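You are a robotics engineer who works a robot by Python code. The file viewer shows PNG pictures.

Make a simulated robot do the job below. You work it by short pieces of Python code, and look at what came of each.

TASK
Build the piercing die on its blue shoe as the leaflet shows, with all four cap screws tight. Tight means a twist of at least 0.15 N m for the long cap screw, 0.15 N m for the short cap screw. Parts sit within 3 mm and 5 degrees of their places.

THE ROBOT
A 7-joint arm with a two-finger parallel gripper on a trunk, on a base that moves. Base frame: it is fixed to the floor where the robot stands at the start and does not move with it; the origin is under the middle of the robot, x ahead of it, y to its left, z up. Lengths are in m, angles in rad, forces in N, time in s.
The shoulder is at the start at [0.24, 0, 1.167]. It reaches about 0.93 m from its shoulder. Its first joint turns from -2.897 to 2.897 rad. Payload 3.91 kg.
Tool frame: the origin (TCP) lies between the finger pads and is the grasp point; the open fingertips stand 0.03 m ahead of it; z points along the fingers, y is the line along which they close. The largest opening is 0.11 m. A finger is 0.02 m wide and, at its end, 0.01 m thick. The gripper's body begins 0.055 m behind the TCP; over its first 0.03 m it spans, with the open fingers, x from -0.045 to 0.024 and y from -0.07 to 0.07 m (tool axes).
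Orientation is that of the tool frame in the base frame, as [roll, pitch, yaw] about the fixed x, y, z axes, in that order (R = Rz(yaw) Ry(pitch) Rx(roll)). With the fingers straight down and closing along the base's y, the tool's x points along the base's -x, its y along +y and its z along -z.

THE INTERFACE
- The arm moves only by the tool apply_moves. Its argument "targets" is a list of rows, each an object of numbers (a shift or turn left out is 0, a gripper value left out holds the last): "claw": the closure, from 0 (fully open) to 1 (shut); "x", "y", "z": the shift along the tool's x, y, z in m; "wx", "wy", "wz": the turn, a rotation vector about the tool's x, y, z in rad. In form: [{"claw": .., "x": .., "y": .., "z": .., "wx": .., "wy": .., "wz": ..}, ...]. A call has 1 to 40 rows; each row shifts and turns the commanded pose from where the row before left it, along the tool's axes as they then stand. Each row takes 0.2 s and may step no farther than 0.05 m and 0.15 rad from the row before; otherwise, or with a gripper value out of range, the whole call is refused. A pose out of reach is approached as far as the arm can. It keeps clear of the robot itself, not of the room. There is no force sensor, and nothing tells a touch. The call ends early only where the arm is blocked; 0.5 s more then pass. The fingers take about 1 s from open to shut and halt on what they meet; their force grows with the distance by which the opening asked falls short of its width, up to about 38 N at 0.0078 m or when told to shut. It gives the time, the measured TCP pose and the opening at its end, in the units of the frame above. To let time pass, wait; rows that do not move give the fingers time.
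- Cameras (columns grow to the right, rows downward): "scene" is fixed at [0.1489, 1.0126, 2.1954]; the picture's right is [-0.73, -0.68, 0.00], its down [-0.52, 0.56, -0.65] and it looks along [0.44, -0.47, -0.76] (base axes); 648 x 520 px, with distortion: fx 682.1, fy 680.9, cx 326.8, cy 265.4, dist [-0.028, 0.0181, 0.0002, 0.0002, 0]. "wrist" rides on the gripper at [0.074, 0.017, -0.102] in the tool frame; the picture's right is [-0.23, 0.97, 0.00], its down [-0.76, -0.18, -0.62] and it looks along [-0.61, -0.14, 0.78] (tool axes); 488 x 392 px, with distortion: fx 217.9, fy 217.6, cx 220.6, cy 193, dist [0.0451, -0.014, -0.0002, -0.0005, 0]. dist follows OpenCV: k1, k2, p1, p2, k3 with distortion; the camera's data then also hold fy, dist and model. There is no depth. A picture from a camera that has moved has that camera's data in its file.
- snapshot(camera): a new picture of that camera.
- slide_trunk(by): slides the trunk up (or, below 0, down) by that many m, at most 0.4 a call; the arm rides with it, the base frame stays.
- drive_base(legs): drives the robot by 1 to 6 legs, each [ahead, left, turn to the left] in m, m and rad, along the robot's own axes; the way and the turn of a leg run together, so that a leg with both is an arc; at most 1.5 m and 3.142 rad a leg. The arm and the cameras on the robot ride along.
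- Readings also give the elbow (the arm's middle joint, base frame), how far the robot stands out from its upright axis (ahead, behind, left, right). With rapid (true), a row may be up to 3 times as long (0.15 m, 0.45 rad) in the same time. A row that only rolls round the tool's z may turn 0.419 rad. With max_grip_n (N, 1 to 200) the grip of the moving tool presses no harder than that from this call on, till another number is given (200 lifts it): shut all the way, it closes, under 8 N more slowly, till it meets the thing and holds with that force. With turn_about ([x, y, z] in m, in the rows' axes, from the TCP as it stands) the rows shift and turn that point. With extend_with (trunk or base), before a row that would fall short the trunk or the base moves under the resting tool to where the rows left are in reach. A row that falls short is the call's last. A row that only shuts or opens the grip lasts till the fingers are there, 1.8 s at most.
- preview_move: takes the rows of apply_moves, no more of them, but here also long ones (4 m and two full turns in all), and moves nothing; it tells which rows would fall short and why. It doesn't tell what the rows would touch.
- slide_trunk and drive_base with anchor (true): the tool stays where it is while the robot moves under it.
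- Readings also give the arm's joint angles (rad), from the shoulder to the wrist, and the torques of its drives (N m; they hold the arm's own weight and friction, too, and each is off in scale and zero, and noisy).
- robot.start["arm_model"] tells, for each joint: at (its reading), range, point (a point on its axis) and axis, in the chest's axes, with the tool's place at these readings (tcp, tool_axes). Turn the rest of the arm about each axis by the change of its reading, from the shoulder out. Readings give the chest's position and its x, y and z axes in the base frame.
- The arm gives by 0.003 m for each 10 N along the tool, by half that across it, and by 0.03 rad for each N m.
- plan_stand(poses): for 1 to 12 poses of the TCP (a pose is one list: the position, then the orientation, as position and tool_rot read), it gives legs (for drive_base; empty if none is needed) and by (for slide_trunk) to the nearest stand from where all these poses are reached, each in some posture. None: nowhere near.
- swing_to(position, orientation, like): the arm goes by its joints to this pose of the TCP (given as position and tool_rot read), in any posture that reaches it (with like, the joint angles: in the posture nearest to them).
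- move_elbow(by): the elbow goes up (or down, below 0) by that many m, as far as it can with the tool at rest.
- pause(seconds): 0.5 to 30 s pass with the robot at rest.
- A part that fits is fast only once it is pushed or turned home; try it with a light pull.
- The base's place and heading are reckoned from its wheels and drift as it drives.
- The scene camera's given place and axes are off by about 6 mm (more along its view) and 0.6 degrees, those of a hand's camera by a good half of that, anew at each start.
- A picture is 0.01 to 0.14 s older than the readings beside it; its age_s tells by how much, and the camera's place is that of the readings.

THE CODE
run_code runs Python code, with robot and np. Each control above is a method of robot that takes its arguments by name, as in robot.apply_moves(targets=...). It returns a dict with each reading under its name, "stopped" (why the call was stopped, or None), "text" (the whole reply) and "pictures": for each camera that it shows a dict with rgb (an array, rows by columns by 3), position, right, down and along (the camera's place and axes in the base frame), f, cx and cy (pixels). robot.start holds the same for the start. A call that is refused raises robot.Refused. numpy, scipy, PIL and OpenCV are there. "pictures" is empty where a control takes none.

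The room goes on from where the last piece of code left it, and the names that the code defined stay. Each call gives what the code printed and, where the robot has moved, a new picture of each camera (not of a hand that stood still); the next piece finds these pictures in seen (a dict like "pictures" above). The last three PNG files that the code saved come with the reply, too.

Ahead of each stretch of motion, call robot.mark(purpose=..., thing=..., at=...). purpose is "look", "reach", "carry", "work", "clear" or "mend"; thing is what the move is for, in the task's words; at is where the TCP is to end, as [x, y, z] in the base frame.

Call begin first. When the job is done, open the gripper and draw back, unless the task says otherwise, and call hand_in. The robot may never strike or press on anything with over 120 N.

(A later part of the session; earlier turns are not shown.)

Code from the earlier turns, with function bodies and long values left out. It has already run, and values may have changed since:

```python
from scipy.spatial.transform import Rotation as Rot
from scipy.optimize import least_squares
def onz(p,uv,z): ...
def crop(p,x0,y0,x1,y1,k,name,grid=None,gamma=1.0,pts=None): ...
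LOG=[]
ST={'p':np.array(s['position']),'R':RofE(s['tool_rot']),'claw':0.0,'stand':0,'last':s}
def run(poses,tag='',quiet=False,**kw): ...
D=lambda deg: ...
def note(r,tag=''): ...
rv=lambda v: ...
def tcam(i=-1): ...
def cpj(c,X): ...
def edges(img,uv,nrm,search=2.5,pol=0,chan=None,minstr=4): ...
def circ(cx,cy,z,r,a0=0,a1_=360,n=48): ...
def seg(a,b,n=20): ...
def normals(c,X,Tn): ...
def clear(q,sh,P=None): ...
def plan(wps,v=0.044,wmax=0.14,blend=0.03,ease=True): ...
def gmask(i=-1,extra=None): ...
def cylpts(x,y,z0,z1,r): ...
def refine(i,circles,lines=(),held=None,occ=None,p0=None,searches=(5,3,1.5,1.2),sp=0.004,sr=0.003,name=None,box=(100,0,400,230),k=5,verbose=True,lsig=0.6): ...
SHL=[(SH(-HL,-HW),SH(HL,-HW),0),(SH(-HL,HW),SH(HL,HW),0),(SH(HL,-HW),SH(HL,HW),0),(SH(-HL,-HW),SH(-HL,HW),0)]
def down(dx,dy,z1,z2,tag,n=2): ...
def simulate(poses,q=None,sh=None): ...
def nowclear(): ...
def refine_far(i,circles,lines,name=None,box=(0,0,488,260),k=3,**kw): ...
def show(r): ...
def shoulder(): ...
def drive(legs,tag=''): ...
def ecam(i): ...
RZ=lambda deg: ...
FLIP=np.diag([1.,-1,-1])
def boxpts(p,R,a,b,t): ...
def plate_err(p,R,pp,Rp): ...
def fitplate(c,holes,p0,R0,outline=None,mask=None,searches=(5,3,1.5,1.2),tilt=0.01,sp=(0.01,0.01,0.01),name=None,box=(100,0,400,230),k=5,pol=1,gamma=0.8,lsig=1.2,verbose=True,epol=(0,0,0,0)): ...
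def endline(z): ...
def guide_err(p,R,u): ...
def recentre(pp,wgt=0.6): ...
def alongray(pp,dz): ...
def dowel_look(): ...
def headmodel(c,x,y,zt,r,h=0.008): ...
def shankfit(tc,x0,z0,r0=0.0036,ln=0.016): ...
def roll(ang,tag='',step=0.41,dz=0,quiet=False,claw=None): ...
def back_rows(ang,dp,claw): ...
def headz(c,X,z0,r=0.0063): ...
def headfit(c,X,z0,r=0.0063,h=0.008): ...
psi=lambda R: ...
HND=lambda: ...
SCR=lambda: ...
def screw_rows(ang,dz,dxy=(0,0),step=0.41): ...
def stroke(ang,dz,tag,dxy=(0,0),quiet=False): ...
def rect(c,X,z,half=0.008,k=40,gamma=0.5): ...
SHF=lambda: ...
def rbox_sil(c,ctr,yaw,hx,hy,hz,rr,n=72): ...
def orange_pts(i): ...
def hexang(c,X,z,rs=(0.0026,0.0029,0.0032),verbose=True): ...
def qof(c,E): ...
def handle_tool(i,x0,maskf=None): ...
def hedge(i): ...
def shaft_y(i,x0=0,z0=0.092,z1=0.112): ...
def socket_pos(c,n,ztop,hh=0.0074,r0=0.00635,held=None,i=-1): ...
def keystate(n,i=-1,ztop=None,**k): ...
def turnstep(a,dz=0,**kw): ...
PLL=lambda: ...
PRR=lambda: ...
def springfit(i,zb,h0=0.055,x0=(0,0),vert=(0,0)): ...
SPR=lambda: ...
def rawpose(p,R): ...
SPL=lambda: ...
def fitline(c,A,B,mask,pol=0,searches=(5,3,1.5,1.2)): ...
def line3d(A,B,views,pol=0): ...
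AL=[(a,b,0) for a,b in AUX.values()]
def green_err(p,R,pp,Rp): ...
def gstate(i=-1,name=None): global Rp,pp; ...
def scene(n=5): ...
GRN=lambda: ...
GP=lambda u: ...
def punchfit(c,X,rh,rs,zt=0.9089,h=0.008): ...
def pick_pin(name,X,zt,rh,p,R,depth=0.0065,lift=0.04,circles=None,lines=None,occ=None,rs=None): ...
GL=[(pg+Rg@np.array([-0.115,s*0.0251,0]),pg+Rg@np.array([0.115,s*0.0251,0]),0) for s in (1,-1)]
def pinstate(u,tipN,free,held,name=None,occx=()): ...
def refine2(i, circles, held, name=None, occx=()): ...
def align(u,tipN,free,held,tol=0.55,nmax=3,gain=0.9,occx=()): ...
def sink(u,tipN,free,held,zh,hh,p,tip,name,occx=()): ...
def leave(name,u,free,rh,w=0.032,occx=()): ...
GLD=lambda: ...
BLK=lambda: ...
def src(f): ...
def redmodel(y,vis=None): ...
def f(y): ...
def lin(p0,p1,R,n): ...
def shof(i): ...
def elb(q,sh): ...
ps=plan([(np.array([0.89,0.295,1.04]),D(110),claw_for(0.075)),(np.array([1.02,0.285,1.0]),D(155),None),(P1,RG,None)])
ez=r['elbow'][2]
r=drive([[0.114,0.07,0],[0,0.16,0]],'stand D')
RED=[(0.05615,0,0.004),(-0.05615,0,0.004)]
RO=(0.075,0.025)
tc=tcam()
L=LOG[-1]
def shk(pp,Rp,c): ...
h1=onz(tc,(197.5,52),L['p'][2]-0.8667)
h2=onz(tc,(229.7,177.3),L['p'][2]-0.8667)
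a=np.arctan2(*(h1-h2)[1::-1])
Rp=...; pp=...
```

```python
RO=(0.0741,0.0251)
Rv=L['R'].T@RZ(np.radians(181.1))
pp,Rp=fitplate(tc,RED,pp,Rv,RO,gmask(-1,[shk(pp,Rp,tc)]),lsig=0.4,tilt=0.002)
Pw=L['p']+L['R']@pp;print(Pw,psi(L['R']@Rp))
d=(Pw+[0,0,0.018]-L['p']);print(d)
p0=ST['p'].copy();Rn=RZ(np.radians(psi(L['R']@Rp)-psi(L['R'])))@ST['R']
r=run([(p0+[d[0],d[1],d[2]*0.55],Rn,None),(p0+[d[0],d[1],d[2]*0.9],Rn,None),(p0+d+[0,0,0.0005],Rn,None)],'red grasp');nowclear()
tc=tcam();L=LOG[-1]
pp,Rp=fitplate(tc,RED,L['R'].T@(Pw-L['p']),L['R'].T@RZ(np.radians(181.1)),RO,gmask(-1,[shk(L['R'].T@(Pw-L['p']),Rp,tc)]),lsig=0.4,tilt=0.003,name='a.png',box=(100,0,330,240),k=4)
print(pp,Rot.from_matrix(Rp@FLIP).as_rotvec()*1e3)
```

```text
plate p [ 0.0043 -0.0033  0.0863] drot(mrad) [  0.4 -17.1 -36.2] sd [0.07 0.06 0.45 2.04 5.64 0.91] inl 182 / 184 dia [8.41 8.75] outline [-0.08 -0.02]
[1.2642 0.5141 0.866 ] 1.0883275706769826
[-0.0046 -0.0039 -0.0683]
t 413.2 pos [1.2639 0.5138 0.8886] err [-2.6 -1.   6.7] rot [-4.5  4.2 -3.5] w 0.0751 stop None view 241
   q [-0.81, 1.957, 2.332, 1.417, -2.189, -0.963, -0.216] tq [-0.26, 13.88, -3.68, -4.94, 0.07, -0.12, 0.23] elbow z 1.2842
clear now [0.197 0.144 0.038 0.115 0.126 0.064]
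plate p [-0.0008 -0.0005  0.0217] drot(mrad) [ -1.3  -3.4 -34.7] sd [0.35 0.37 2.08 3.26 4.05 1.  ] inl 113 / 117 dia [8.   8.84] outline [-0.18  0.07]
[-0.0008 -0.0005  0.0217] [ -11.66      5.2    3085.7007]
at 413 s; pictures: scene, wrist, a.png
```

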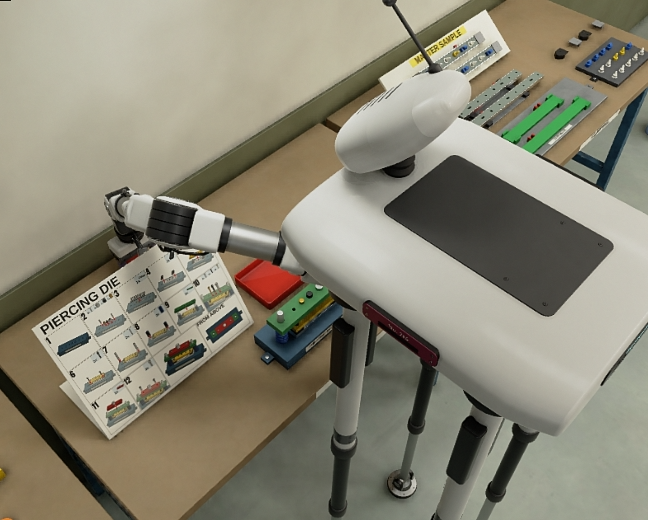

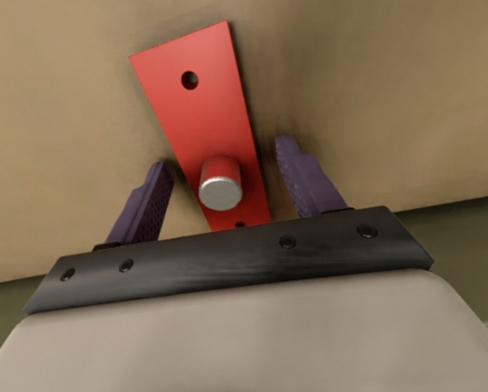

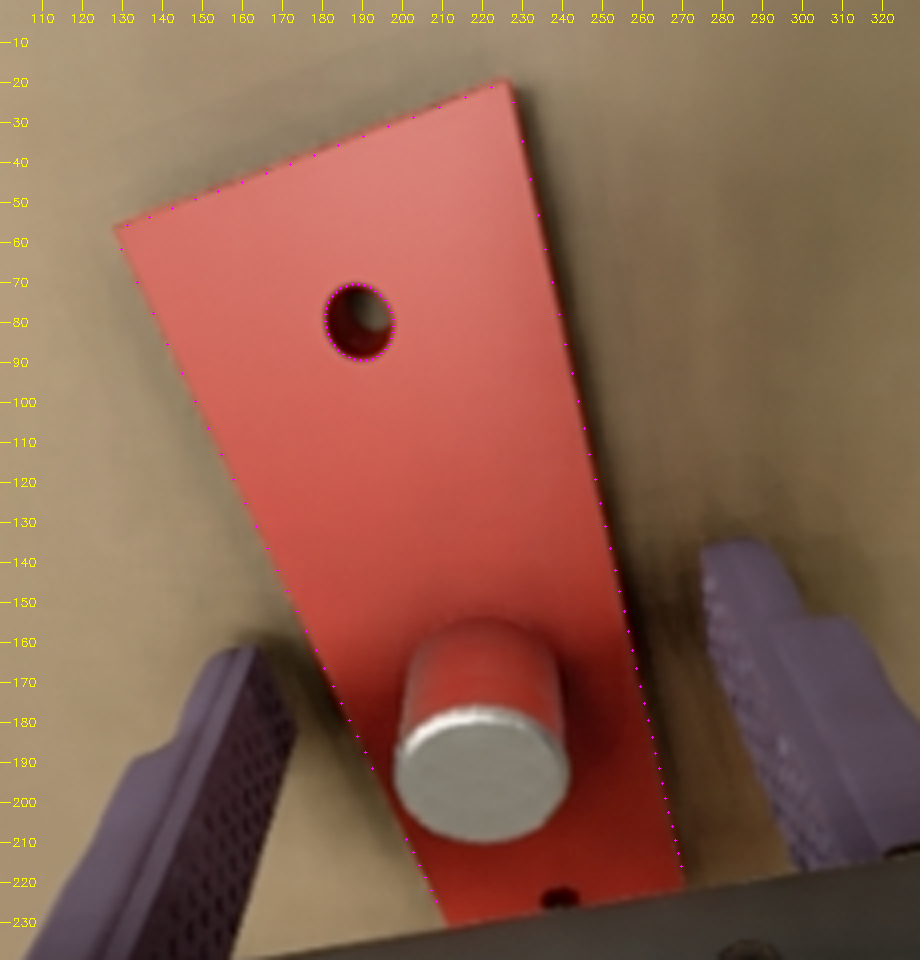

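```python
yaw=(psi(L['R']@Rp)-psi(L['R'])+90)%180-90;print('yaw',yaw,RZ(90).round(2))
assert abs(yaw)<5
Rn=rv([0,0,np.radians(yaw)])@ST['R'];pn=ST['p']+ST['R']@np.array([-0.0005,-0.0005,0.0035])
r=run([(pn,Rn,None),(pn,Rn,1.0),(pn,Rn,None)],'red closed');nowclear()
tc=tcam();L=LOG[-1]
def redhand(i=-1,name=None,z=0.018,**k):
    tc=tcam(i);p0=np.array([0,0,z]);pp,Rp=fitplate(tc,RED,p0,FLIP,RO,gmask(i,[shk(p0,FLIP,tc)]),lsig=0.4,tilt=0.005,sp=(0.005,0.002,0.002),name=name,box=(100,0,330,240),k=4,**k);return pp,Rp
pp,Rp=redhand(name='a.png',z=L['p'][2]-0.8667)
```

```text
yaw 3.2021041883653822 [[ 0. -1.  0.]
 [ 1.  0.  0.]
 [ 0.  0.  1.]]
t 414.5 pos [1.2629 0.5142 0.8835] err [-4.1 -0.1  5.1] rot [-3.7  3.9 -4.2] w 0.0499 stop None view 242
   q [-0.815, 1.946, 2.318, 1.415, -2.169, -0.97, -0.279] tq [0.98, 13.27, -4.31, -5.13, 0.05, 0.31, 0.09] elbow z 1.2801
clear now [0.193 0.14  0.034 0.116 0.125 0.063]
plate p [-0.0005  0.      0.0175] drot(mrad) [2.5 5.9 2.8] sd [0.26 0.24 1.52 5.31 5.53 1.27] inl 88 / 91 dia [8.8 8. ] outline [-0.25 -0.11]
at 415 s; pictures: scene, wrist, a.png
```

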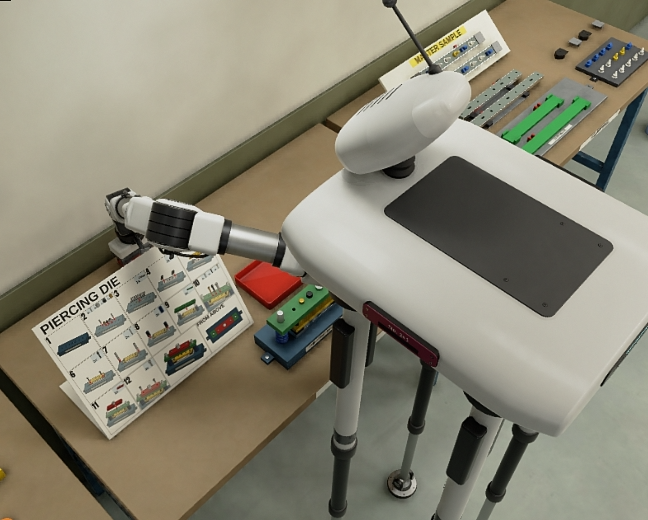

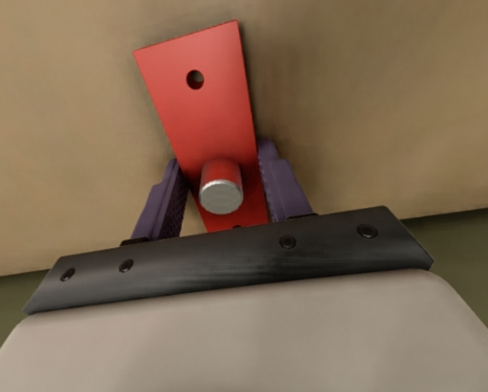

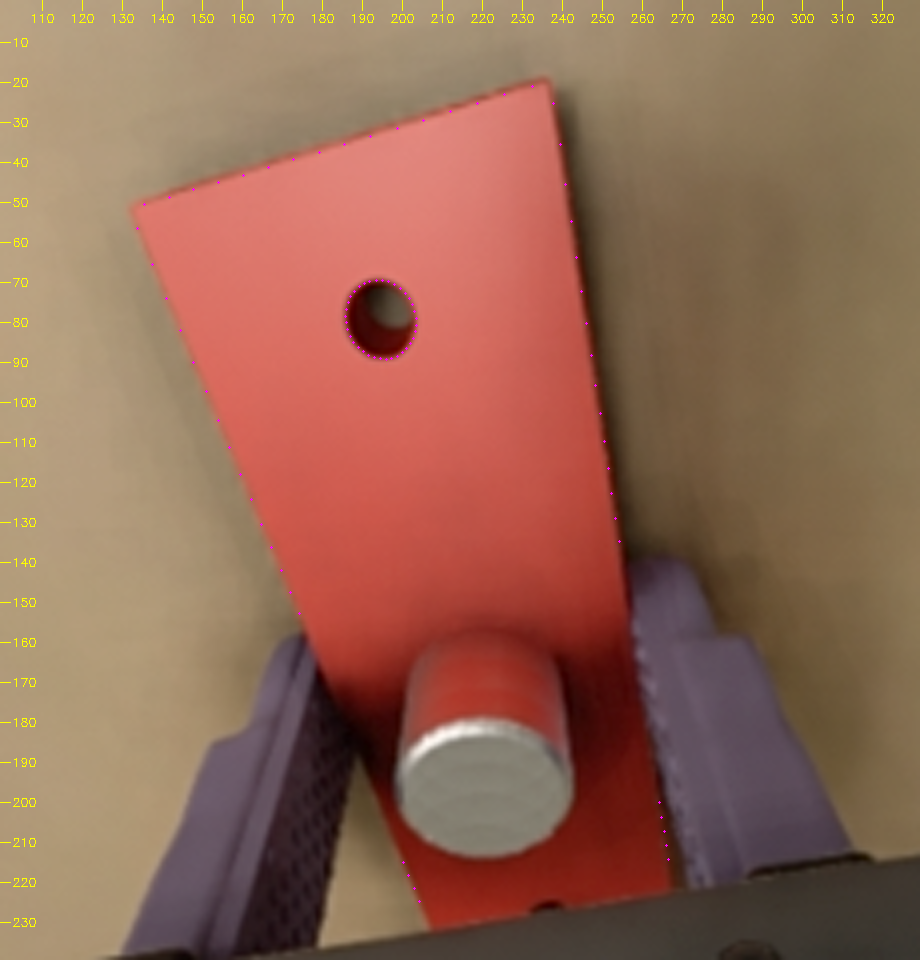

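```python
robot.mark(purpose="carry",thing="red plate",at=[0.840,0.327,0.99])
p0=ST['p'].copy()
r=run([(p0+[0,0,z_],ST['R'],None) for z_ in (0.008,0.03,0.065,0.095,0.11)],'red lifted');nowclear()
pp,Rp=redhand(z=0.0172)
q=np.array(r['joint angles']);s0=shoulder()
path=[s0+np.array([0,-0.21,0])*t for t in np.linspace(0,1,11)]+[s0+np.array([-0.19*t,-0.21,0]) for t in np.linspace(0,1,11)]
print(np.min([clear(q,s_) for s_ in path],axis=0).round(3))
```

```text
t 416.0 pos [1.2666 0.5124 0.9932] err [-0.4 -1.9  4.8] rot [-3.7  6.9 -6.2] w 0.0499 stop None view 243
   q [-0.974, 1.923, 1.922, 1.428, -1.991, -1.302, -0.351] tq [0.14, 15.83, -7.45, -5.59, 0.13, -0.14, 0.21] elbow z 1.2817
clear now [0.215 0.166 0.089 0.139 0.142 0.072]
plate p [-0.0004  0.0002  0.0179] drot(mrad) [76.   5.3  2.8] sd [ 0.28  0.27  1.67 12.63  5.06  1.12] inl 91 / 94 dia [9.04 8.  ] outline [ 0.06 -0.44]
[0.215 0.166 0.089 0.087 0.049 0.069]
at 416 s; pictures: scene, wrist
```

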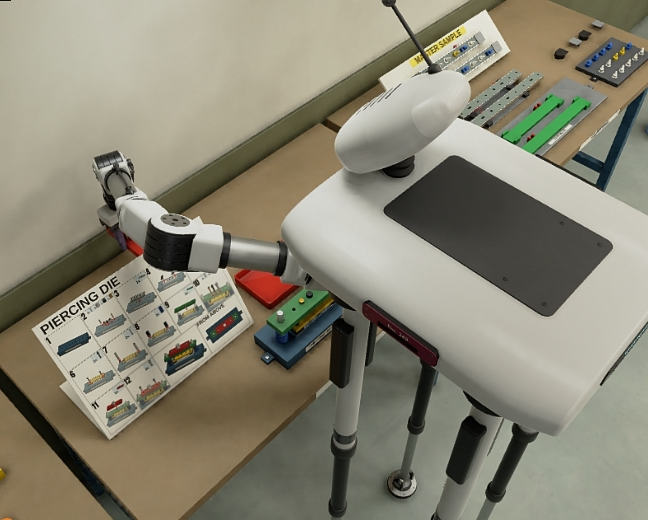

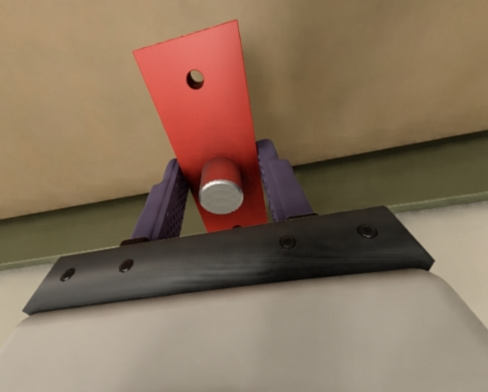

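```python
r=drive([[0,-0.21,0],[-0.18,0,0]],'stand E');nowclear()
pp,Rp=redhand(z=0.0172,name='a.png')
```

```text
t 419.9 pos [1.0838 0.3005 0.9929] err [ 0.7 -1.6  4.5] rot [-3.7  6.9 -5. ] w 0.0499 stop None view 244
   q [-0.976, 1.925, 1.922, 1.431, -1.991, -1.3, -0.353] tq [0.24, 15.8, -7.8, -6.07, 0.09, -0.21, 0.22] elbow z 1.2803
   base [0.2855, 0.1183, -0.017] dyaw 0.0008 shoulder [0.5233 0.1225 1.1688]
clear now [0.368 0.318 0.109 0.089 0.051 0.071]
plate p [-0.0004 -0.      0.0175] drot(mrad) [ 3.2 -1.1 -0.9] sd [0.25 0.23 1.45 5.78 3.84 1.1 ] inl 85 / 92 dia [8.94 8.  ] outline [-0.   -0.17]
at 420 s; pictures: scene, wrist, a.png
```

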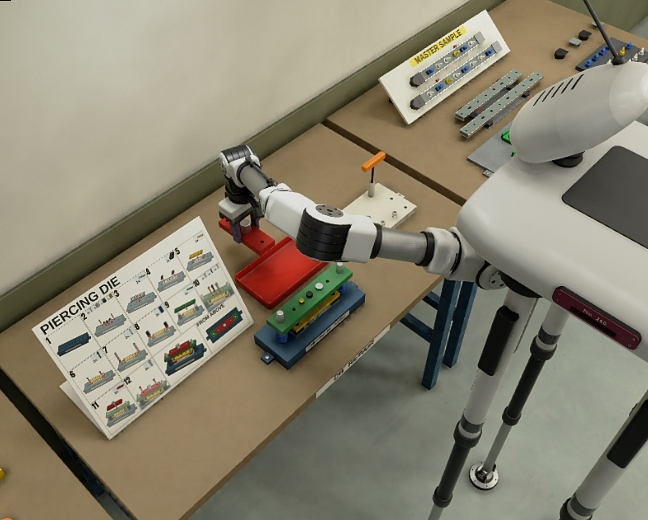

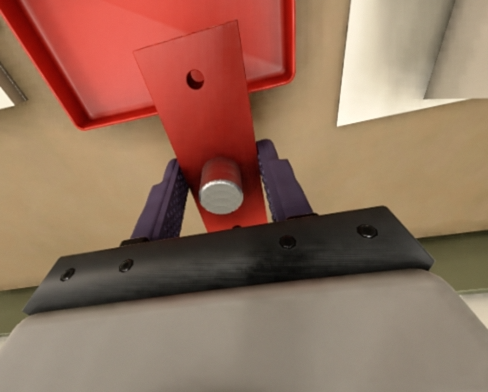

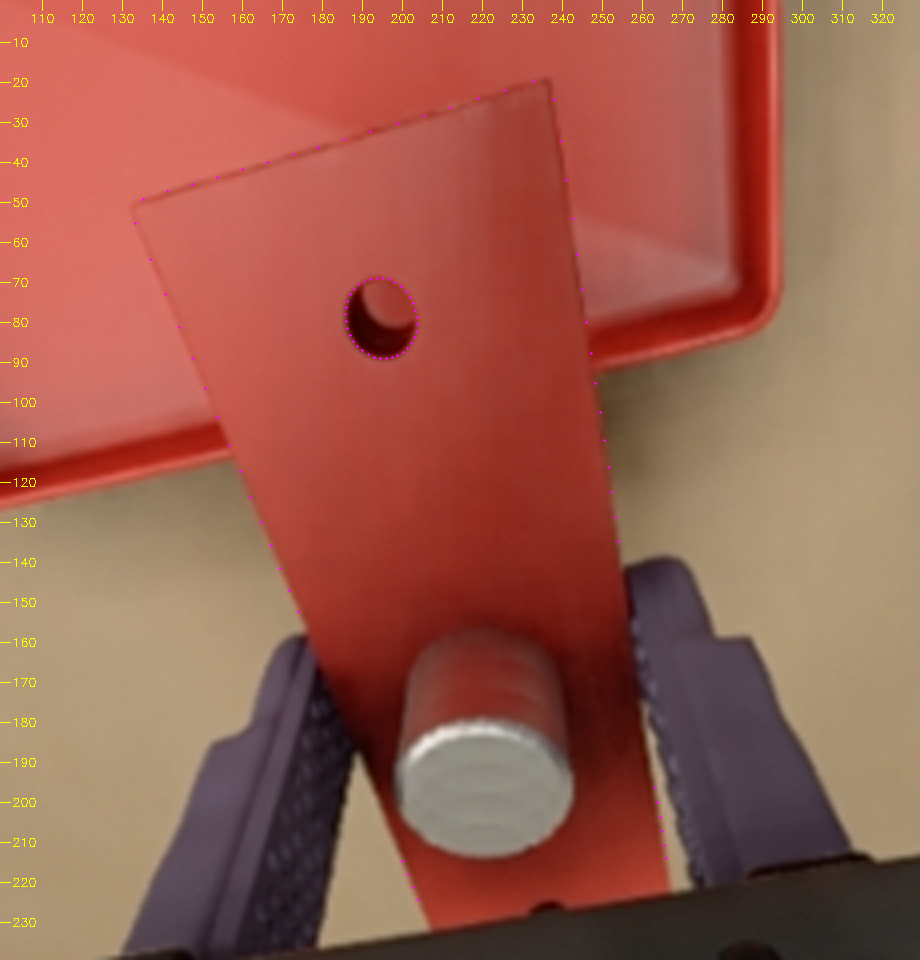

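```python
ppR=np.array([-0.0004,0,0.0175]);RpR=FLIP.copy()
HR=[np.array([(x,y,z) for x in (-0.0755,0.0745) for y in (-0.026,0.026) for z in (0.0175,0.0355)]),cylpts(0,0,-0.011,0.0175,0.0135)]
print(len(AL));
for a in AL: print(a)
p,R,c=refine_far(-1,[],AL,name='a.png',held=HR)
print(p,psi(R))
```

```text
3
(array([1.045 , 0.3721, 0.8792]), array([0.9511, 0.371 , 0.8792]), 0)
(array([1.1175, 0.4265, 0.8515]), array([0.9873, 0.4255, 0.8515]), 0)
(array([0.7004, 0.2748, 0.8469]), array([0.6991, 0.4997, 0.8469]), 0)
refine: est-cmd [0.41 0.67 5.51] rot-cmd [-3.3  7.1 -4.5] sd [10.    0.74  2.49  5.88  5.75  4.33] inl 66 / 66 dr []
[1.0834 0.3028 0.994 ] 181.16088918476916
at 420 s; pictures: a.png
```

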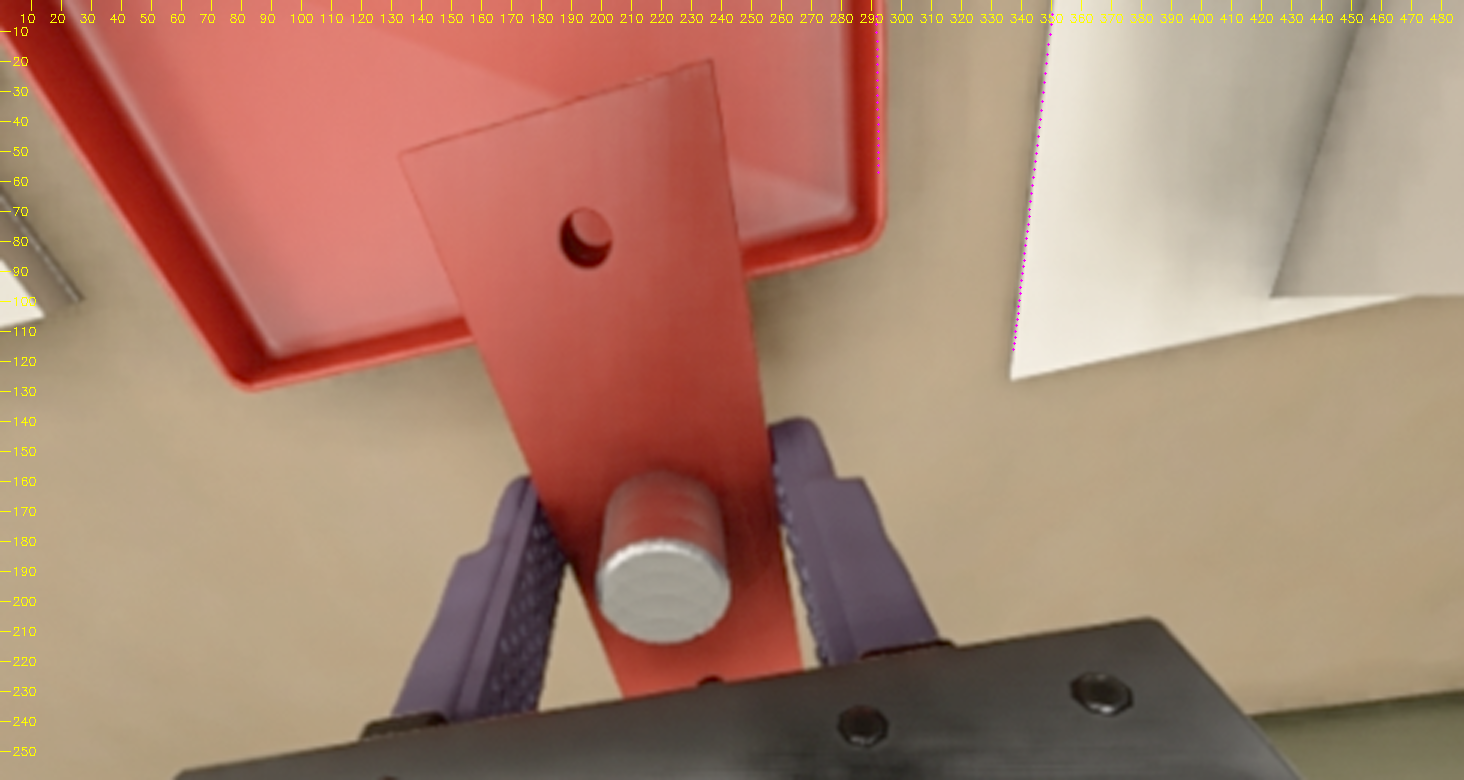

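```python
ps=plan([(np.array([0.96,0.305,1.022]),D(133),None),(np.array([0.8402,0.3267,1.022]),D(90.9),None)],v=0.04,wmax=0.13)
simulate(ps)
r=run(ps,'red hover')
pp,Rp=redhand(z=0.0175)
p,R,c=refine_far(-1,[],SHL+AL,name='a.png',held=HR,occ=[GRN,PLL,PRR])
print(p,psi(R))
```

```text
sim q [-1.71  1.96  1.59  2.23 -1.87 -1.33  1.08] elbow [0.512 0.458 1.304] min clear [0.376 0.326 0.109 0.089 0.049 0.071] err 0.0
t 423.1 pos [0.8397 0.3242 1.0297] err [-0.5 -2.5  7.7] rot [-2.   1.6 -3.4] w 0.0499 stop None view 245
   q [-1.71, 1.836, 1.508, 2.222, -1.822, -1.461, 1.052] tq [0.07, 9.02, -7.0, -3.79, 0.19, -0.08, 0.15] elbow z 1.2632
plate p [-0.0007 -0.0001  0.0182] drot(mrad) [23.1 14.3  3.9] sd [ 0.26  0.24  1.51 12.69  6.08  1.22] inl 87 / 92 dia [8.85 8.  ] outline [-0.18 -0.15]
refine: est-cmd [ 0.73 -1.01  8.07] rot-cmd [-1.5  1.8 -3.5] sd [0.87 0.81 0.91 5.16 4.86 3.01] inl 119 / 122 dr []
[0.8409 0.3257 1.0301] 90.70062175550521
at 423 s; pictures: scene, wrist, a.png
```

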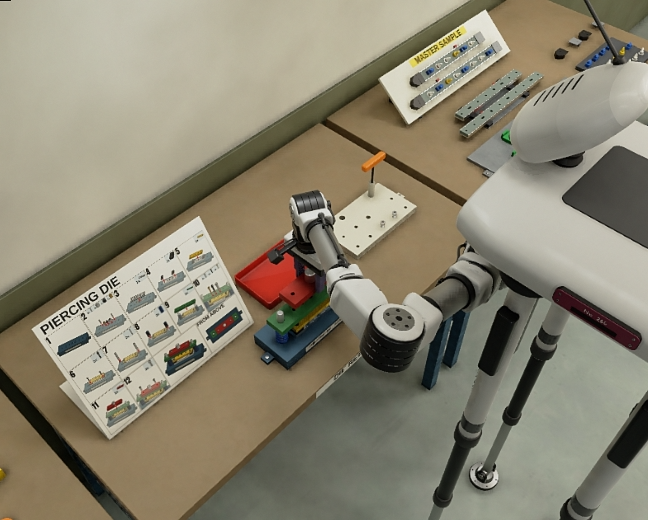

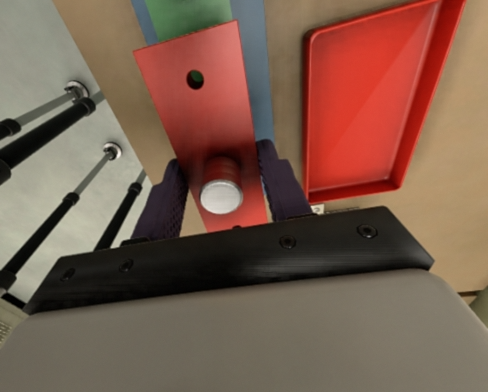

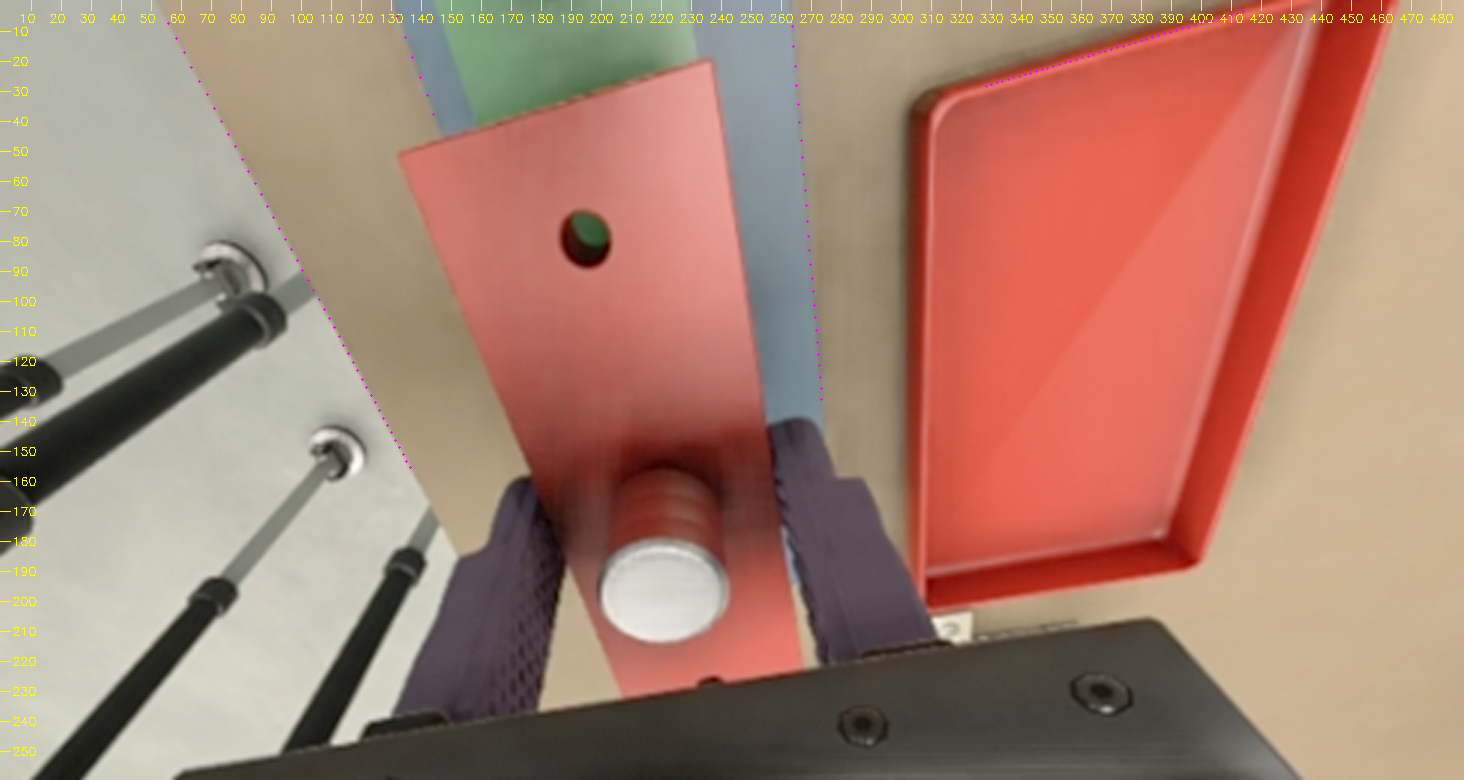

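```python
VV=[i for i in range(196,238) if 'pe' in LOG[i] and abs(psi(LOG[i]['R'])-90)<3 and abs(LOG[i]['p'][0]-0.84)<0.01 and 0.28<LOG[i]['p'][1]<0.37]
print([(i,LOG[i]['tag'],LOG[i]['pe'].round(3)) for i in VV])
c=ecam(237)
crop(c,280,0,488,240,5,'a.png',10)
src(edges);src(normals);print(GL);print(SHL)
```

```text
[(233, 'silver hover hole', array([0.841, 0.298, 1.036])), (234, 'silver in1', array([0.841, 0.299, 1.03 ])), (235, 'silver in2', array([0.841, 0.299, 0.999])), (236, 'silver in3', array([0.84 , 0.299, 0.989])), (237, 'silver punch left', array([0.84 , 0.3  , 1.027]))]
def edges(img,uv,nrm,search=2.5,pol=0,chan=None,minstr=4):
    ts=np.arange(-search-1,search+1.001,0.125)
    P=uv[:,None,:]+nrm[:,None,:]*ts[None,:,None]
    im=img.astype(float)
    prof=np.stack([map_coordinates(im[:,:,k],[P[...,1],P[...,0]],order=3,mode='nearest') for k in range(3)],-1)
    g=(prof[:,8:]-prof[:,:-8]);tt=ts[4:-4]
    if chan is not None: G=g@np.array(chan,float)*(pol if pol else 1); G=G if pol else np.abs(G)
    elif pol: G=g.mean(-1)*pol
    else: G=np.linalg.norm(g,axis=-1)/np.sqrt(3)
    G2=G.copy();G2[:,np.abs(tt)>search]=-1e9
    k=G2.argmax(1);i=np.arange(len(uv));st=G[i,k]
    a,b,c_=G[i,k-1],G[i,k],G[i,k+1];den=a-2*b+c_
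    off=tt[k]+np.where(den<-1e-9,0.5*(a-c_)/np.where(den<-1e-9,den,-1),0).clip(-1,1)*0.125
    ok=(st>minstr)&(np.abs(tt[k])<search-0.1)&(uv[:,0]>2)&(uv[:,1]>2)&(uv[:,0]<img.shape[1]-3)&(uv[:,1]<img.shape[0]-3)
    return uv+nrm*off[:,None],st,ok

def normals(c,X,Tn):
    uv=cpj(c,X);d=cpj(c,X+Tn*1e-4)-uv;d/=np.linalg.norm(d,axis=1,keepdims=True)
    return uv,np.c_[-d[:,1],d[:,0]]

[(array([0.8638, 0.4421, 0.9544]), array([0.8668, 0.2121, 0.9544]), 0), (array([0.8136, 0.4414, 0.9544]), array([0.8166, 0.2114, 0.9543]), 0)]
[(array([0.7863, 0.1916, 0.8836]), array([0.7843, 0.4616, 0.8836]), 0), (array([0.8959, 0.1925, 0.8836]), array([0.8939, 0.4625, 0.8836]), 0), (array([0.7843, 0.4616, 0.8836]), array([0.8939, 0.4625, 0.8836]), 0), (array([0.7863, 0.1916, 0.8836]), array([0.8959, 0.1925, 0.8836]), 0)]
at 423 s; pictures: a.png
```

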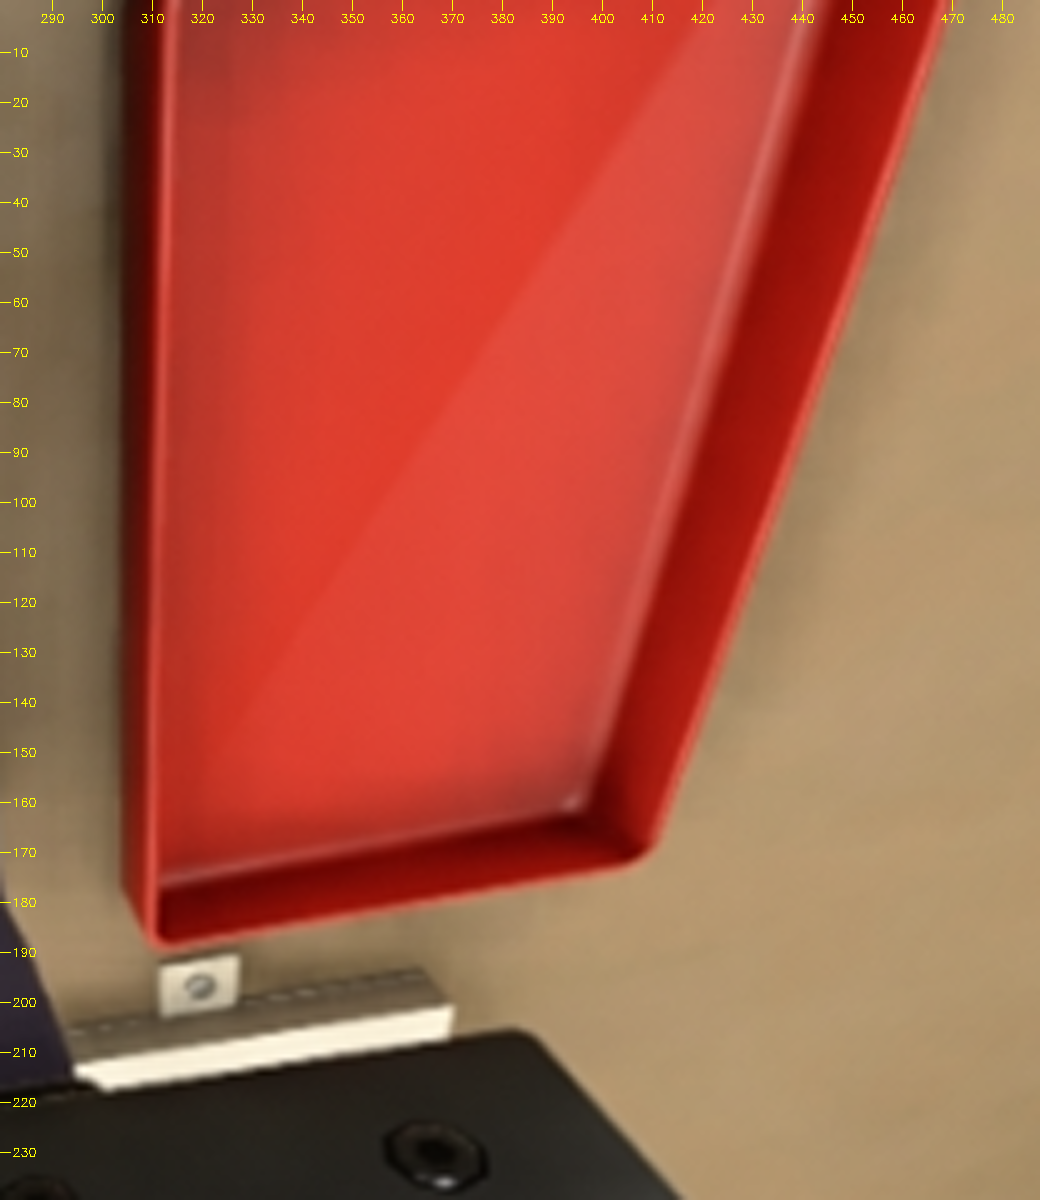

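```python
VV=[i for i in range(196,238) if 'pe' in LOG[i] and abs(LOG[i]['p'][0]-0.84)<0.01 and 0.28<LOG[i]['p'][1]<0.37]
print([(i,round(psi(LOG[i]['R'])),LOG[i]['pe'][1:].round(3).tolist()) for i in VV])
c=ecam(237)
def fitline(A,B,views,ax):
    A=np.array(A);B=np.array(B);x=np.zeros(3);e=np.eye(3)[ax]
    ln=lambda y:(A+e*y[0]+[0,0,y[2]],B+e*y[1]+[0,0,y[2]])
    for sr in (3,1.5):
        dat=[]
        for i in views:
            c=ecam(i);X,T=seg(*ln(x),40);uv,nr=normals(c,X,T);E,st,ok=edges(c['rgb'],uv,nr,sr,0,(0.3,1,0.7),4);ok&=gmask(i)(uv);dat.append((c,E,nr,ok))
        f=lambda y:np.r_[np.concatenate([((cpj(c,seg(*ln(y),40)[0])-E)*nr).sum(1)[ok] for c,E,nr,ok in dat]),y[2]/0.002]
        so=least_squares(f,x,loss='cauchy',f_scale=0.3,x_scale=1e-3);x=so.x
    print(x*1e3,[ (int(ok.sum()),np.median(((cpj(c,seg(*ln(x),40)[0])-E)*nr).sum(1)[ok]).round(2) if ok.any() else None) for c,E,nr,ok in dat]);return (*ln(x),0)
V9=[i for i in VV if abs(psi(LOG[i]['R'])-90)<3]
TL=[fitline(onz(c,(320,188.3),0.879),onz(c,(400,174),0.879),V9,1),
    fitline(onz(c,(466,10),0.879),onz(c,(414,160),0.879),V9,0),
    fitline(onz(c,(304.2,10),0.851),onz(c,(303.8,165),0.851),V9,0)]
print(TL)
def redstate(name=None,p0=None):
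    p,R,c=refine(-1,[],SHL+AL+TL,held=HR,occ=[GRN,PLL,PRR],name=name,box=(0,0,488,260),k=3,lsig=0.4,searches=(4,2,1.2),p0=p0)
    P=p+R@ppR;ax=R@RpR[:,0]
    eL=GP(0.05615)-(P+ax*0.05615);eR=GP(-0.05615)-(P-ax*0.05615)
    print('green hole - red hole: L',(eL[:2]*1e3).round(2),'R',(eR[:2]*1e3).round(2),'bottom above green L,R',((-eL[2]-0.018)*1e3).round(1),((-eR[2]-0.018)*1e3).round(1))
    return p,R,c,(eL+eR)/2,(eR[0]-eL[0])/0.1123
p,R,c,e,ea=redstate('a.png');print(e,ea)
```

```text
[(199, 270, [0.326, 1.025]), (201, 270, [0.328, 1.02]), (202, 271, [0.326, 1.011]), (203, 271, [0.327, 0.984]), (204, 271, [0.326, 0.974]), (205, 271, [0.327, 1.03]), (211, 270, [0.353, 1.038]), (212, 270, [0.358, 1.036]), (213, 270, [0.357, 1.036]), (214, 270, [0.358, 1.029]), (215, 270, [0.358, 0.999]), (216, 270, [0.357, 0.987]), (217, 270, [0.358, 1.026]), (222, 270, [0.333, 1.038]), (223, 270, [0.332, 1.035]), (224, 270, [0.33, 1.035]), (225, 270, [0.33, 1.03]), (226, 270, [0.33, 0.997]), (227, 270, [0.33, 0.988]), (228, 270, [0.33, 1.028]), (233, 90, [0.298, 1.036]), (234, 90, [0.299, 1.03]), (235, 90, [0.299, 0.999]), (236, 90, [0.299, 0.989]), (237, 90, [0.3, 1.027])]
[ 1.927   0.5249 -0.9478] [(40, np.float64(-0.11)), (40, np.float64(0.22)), (40, np.float64(0.14)), (40, np.float64(-0.07)), (40, np.float64(-0.14))]
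[-0.1499 -1.0505 -1.9455] [(40, np.float64(0.18)), (40, np.float64(-0.12)), (36, np.float64(-0.11)), (31, np.float64(0.12)), (40, np.float64(-0.02))]
[-0.3248 -0.3595 -0.1502] [(31, np.float64(0.11)), (37, np.float64(-0.06)), (40, np.float64(-0.06)), (39, np.float64(0.01)), (40, np.float64(0.03))]
[(array([0.9527, 0.1565, 0.8781]), array([1.0551, 0.1566, 0.8781]), 0), (array([1.0636, 0.3291, 0.8771]), array([1.0652, 0.1757, 0.8771]), 0), (array([0.9357, 0.3602, 0.8508]), array([0.9375, 0.1808, 0.8508]), 0)]
refine: est-cmd [ 0.89 -2.77  7.84] rot-cmd [6.9 0.9 1.1] sd [0.3  0.32 0.2  1.74 1.29 1.32] inl 237 / 278 dr []
green hole - red hole: L [-0.7  3.1] R [-1.11  3.09] bottom above green L,R 40.3 39.6
[-0.0009  0.0031 -0.058 ] -0.0036346322070628556
at 423 s; pictures: a.png
```

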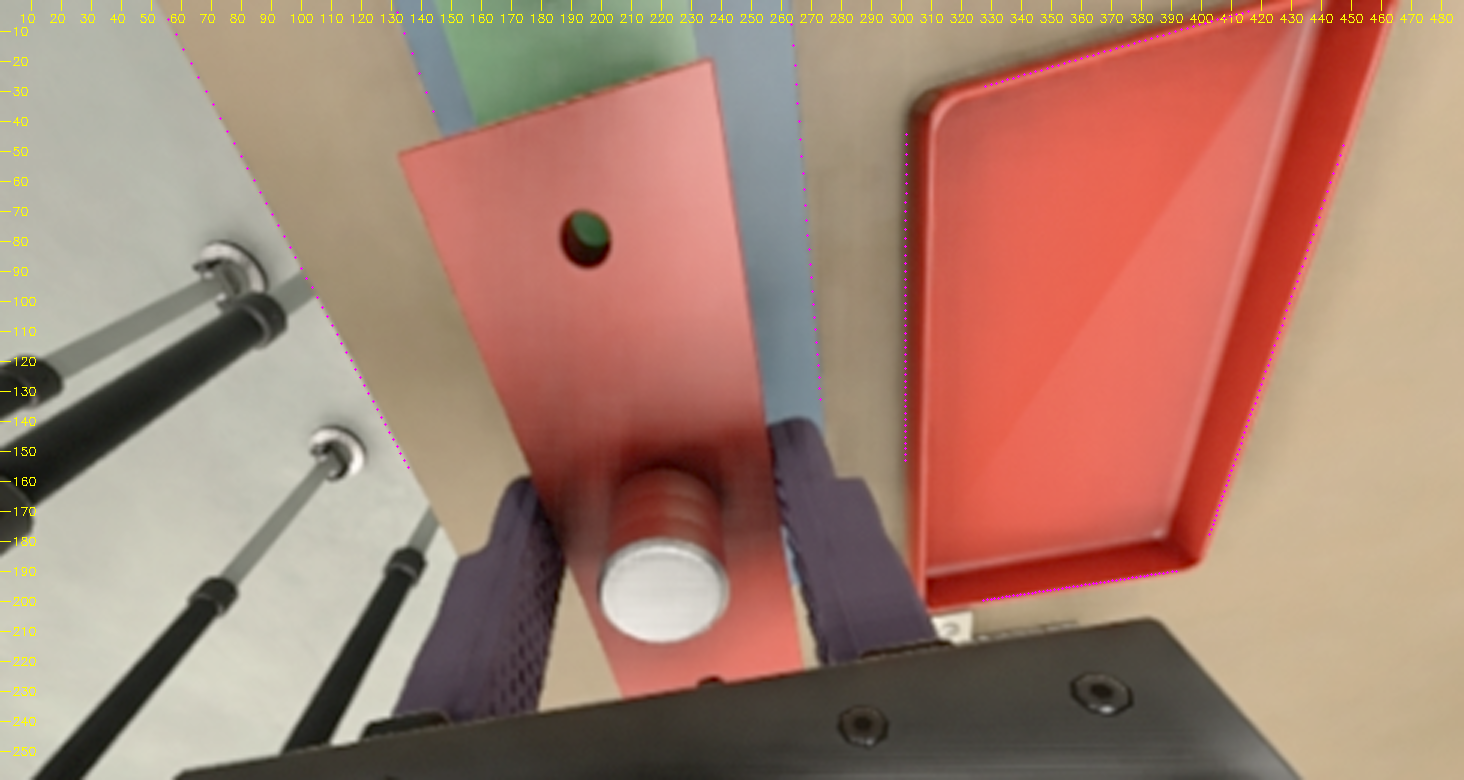

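```python
r=down(-0.8,2.2,15,26.5,'red near',n=1)
p,R,c,e,ea=redstate('a.png');print(e,ea)
crop(c,175,58,215,98,22,'b.png',5,gamma=0.6,pts=cpj(c,circ(*GP(0.05615),0.0039)[0]))
```

```text
t 424.5 pos [0.8397 0.3283 1.0037] err [ 0.3 -0.6  8.2] rot [-3.   1.5 -2.4] w 0.0499 stop None view 246
   q [-1.707, 1.806, 1.569, 2.232, -1.763, -1.429, 1.045] tq [-0.56, 9.72, -7.44, -2.99, -0.01, -0.2, 0.28] elbow z 1.2551
refine: est-cmd [-0.41 -0.78  7.38] rot-cmd [-3.6  1.9 -0.5] sd [0.23 0.34 0.17 1.85 1.07 1.3 ] inl 224 / 239 dr []
green hole - red hole: L [ 1.34 -0.91] R [ 1.11 -0.92] bottom above green L,R 12.8 13.2
[ 0.0012 -0.0009 -0.031 ] -0.002037059424334256
at 425 s; pictures: scene, wrist, a.png, b.png
```

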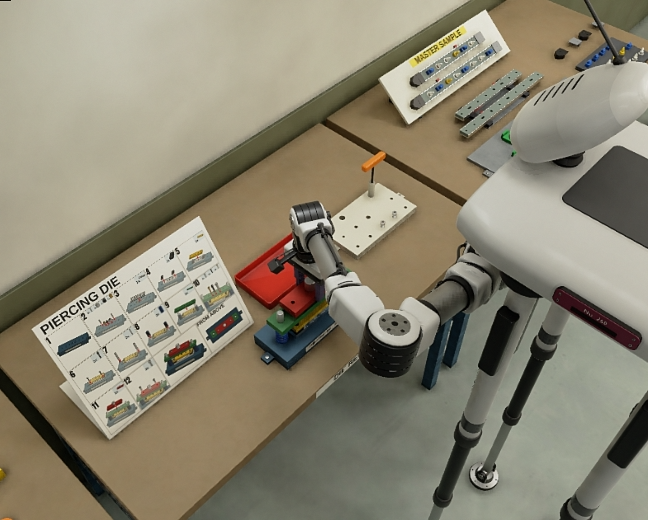

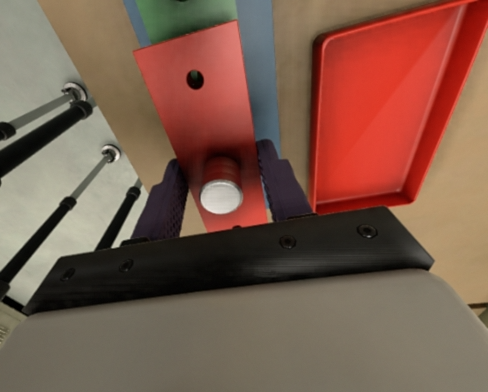

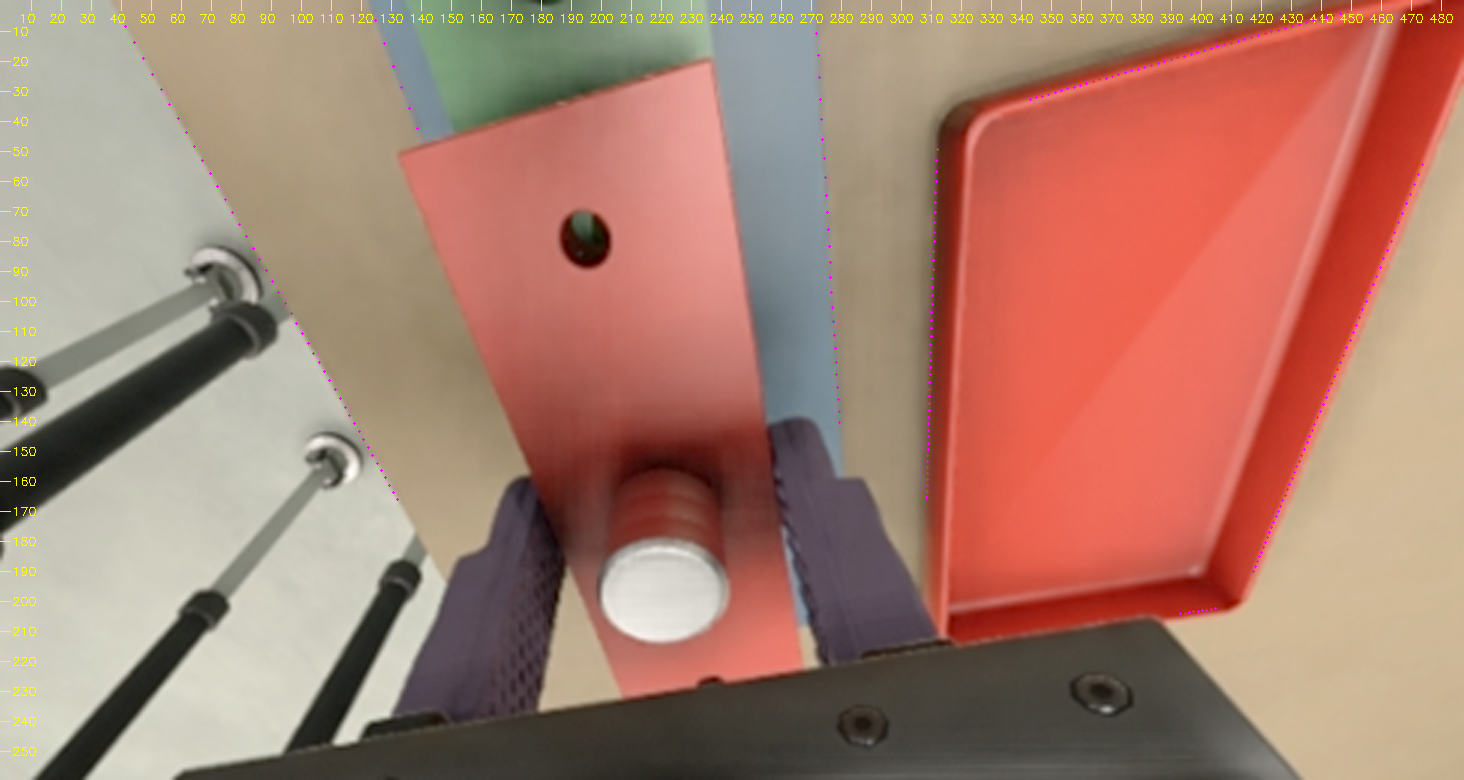

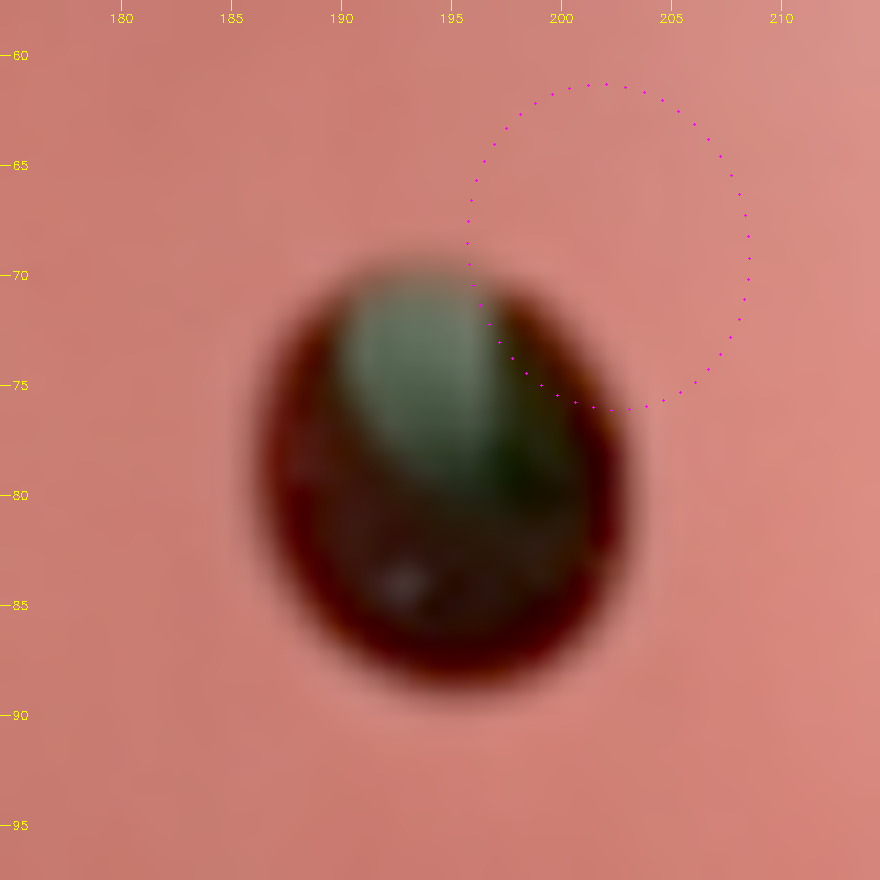

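```python
crop(c,160,0,205,25,22,'a.png',5,gamma=0.8,pts=cpj(c,circ(*GP(0.09827),0.008)[0]))
crop(c,330,10,390,50,16,'b.png',5,gamma=1,pts=cpj(c,seg(AL[0][0],AL[0][1],60)[0]))
V90=[i for i in range(0,196) if 'pe' in LOG[i] and abs(psi(LOG[i]['R'])-90)<5 and abs(LOG[i]['p'][0]-0.84)<0.03 and 0.3<LOG[i]['p'][1]<0.44]
print([(i,LOG[i]['tag'],LOG[i]['pe'][1:].round(3).tolist()) for i in V90])
```

```text
[(28, 'bk hover2', [0.331, 0.925]), (29, 'bk in', [0.332, 0.918]), (30, 'bk in2', [0.332, 0.916]), (32, 'bk rel', [0.331, 0.915]), (50, 'br hover2', [0.364, 0.97]), (51, 'br hover3', [0.356, 0.931]), (52, 'br in', [0.357, 0.92]), (53, 'br rel', [0.357, 0.919]), (57, 'wh way', [0.366, 0.974]), (58, 'wh hover2', [0.327, 0.956]), (59, 'wh in', [0.329, 0.945]), (60, 'wh in2', [0.328, 0.924]), (61, 'wh in3', [0.328, 0.917]), (62, 'wh rel', [0.328, 0.917]), (84, 'ye way', [0.367, 0.97]), (85, 'ye hover2', [0.327, 0.953]), (86, 'ye hover3', [0.328, 0.953]), (87, 'ye in', [0.327, 0.946]), (88, 'ye in2', [0.327, 0.938]), (89, 'ye rel', [0.327, 0.937]), (156, 'pil2 hover pL', [0.425, 1.01]), (157, 'pil2 in1', [0.425, 1.0]), (158, 'pil2 in2', [0.425, 0.984]), (159, 'pil2 in3', [0.425, 0.978]), (160, 'pil2 press', [0.425, 0.978]), (161, 'pil2 pull', [0.424, 0.979]), (163, 'pil2 left', [0.425, 1.025]), (188, 'spring2 hover pL', [0.427, 1.049]), (189, 'spring2 near', [0.425, 1.04]), (190, 'spring2 adj', [0.426, 1.039]), (191, 'spring2 on', [0.426, 1.028]), (192, 'spring2 down', [0.426, 0.94]), (193, 'spring2 left', [0.425, 1.031])]
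at 425 s; pictures: a.png, b.png
```

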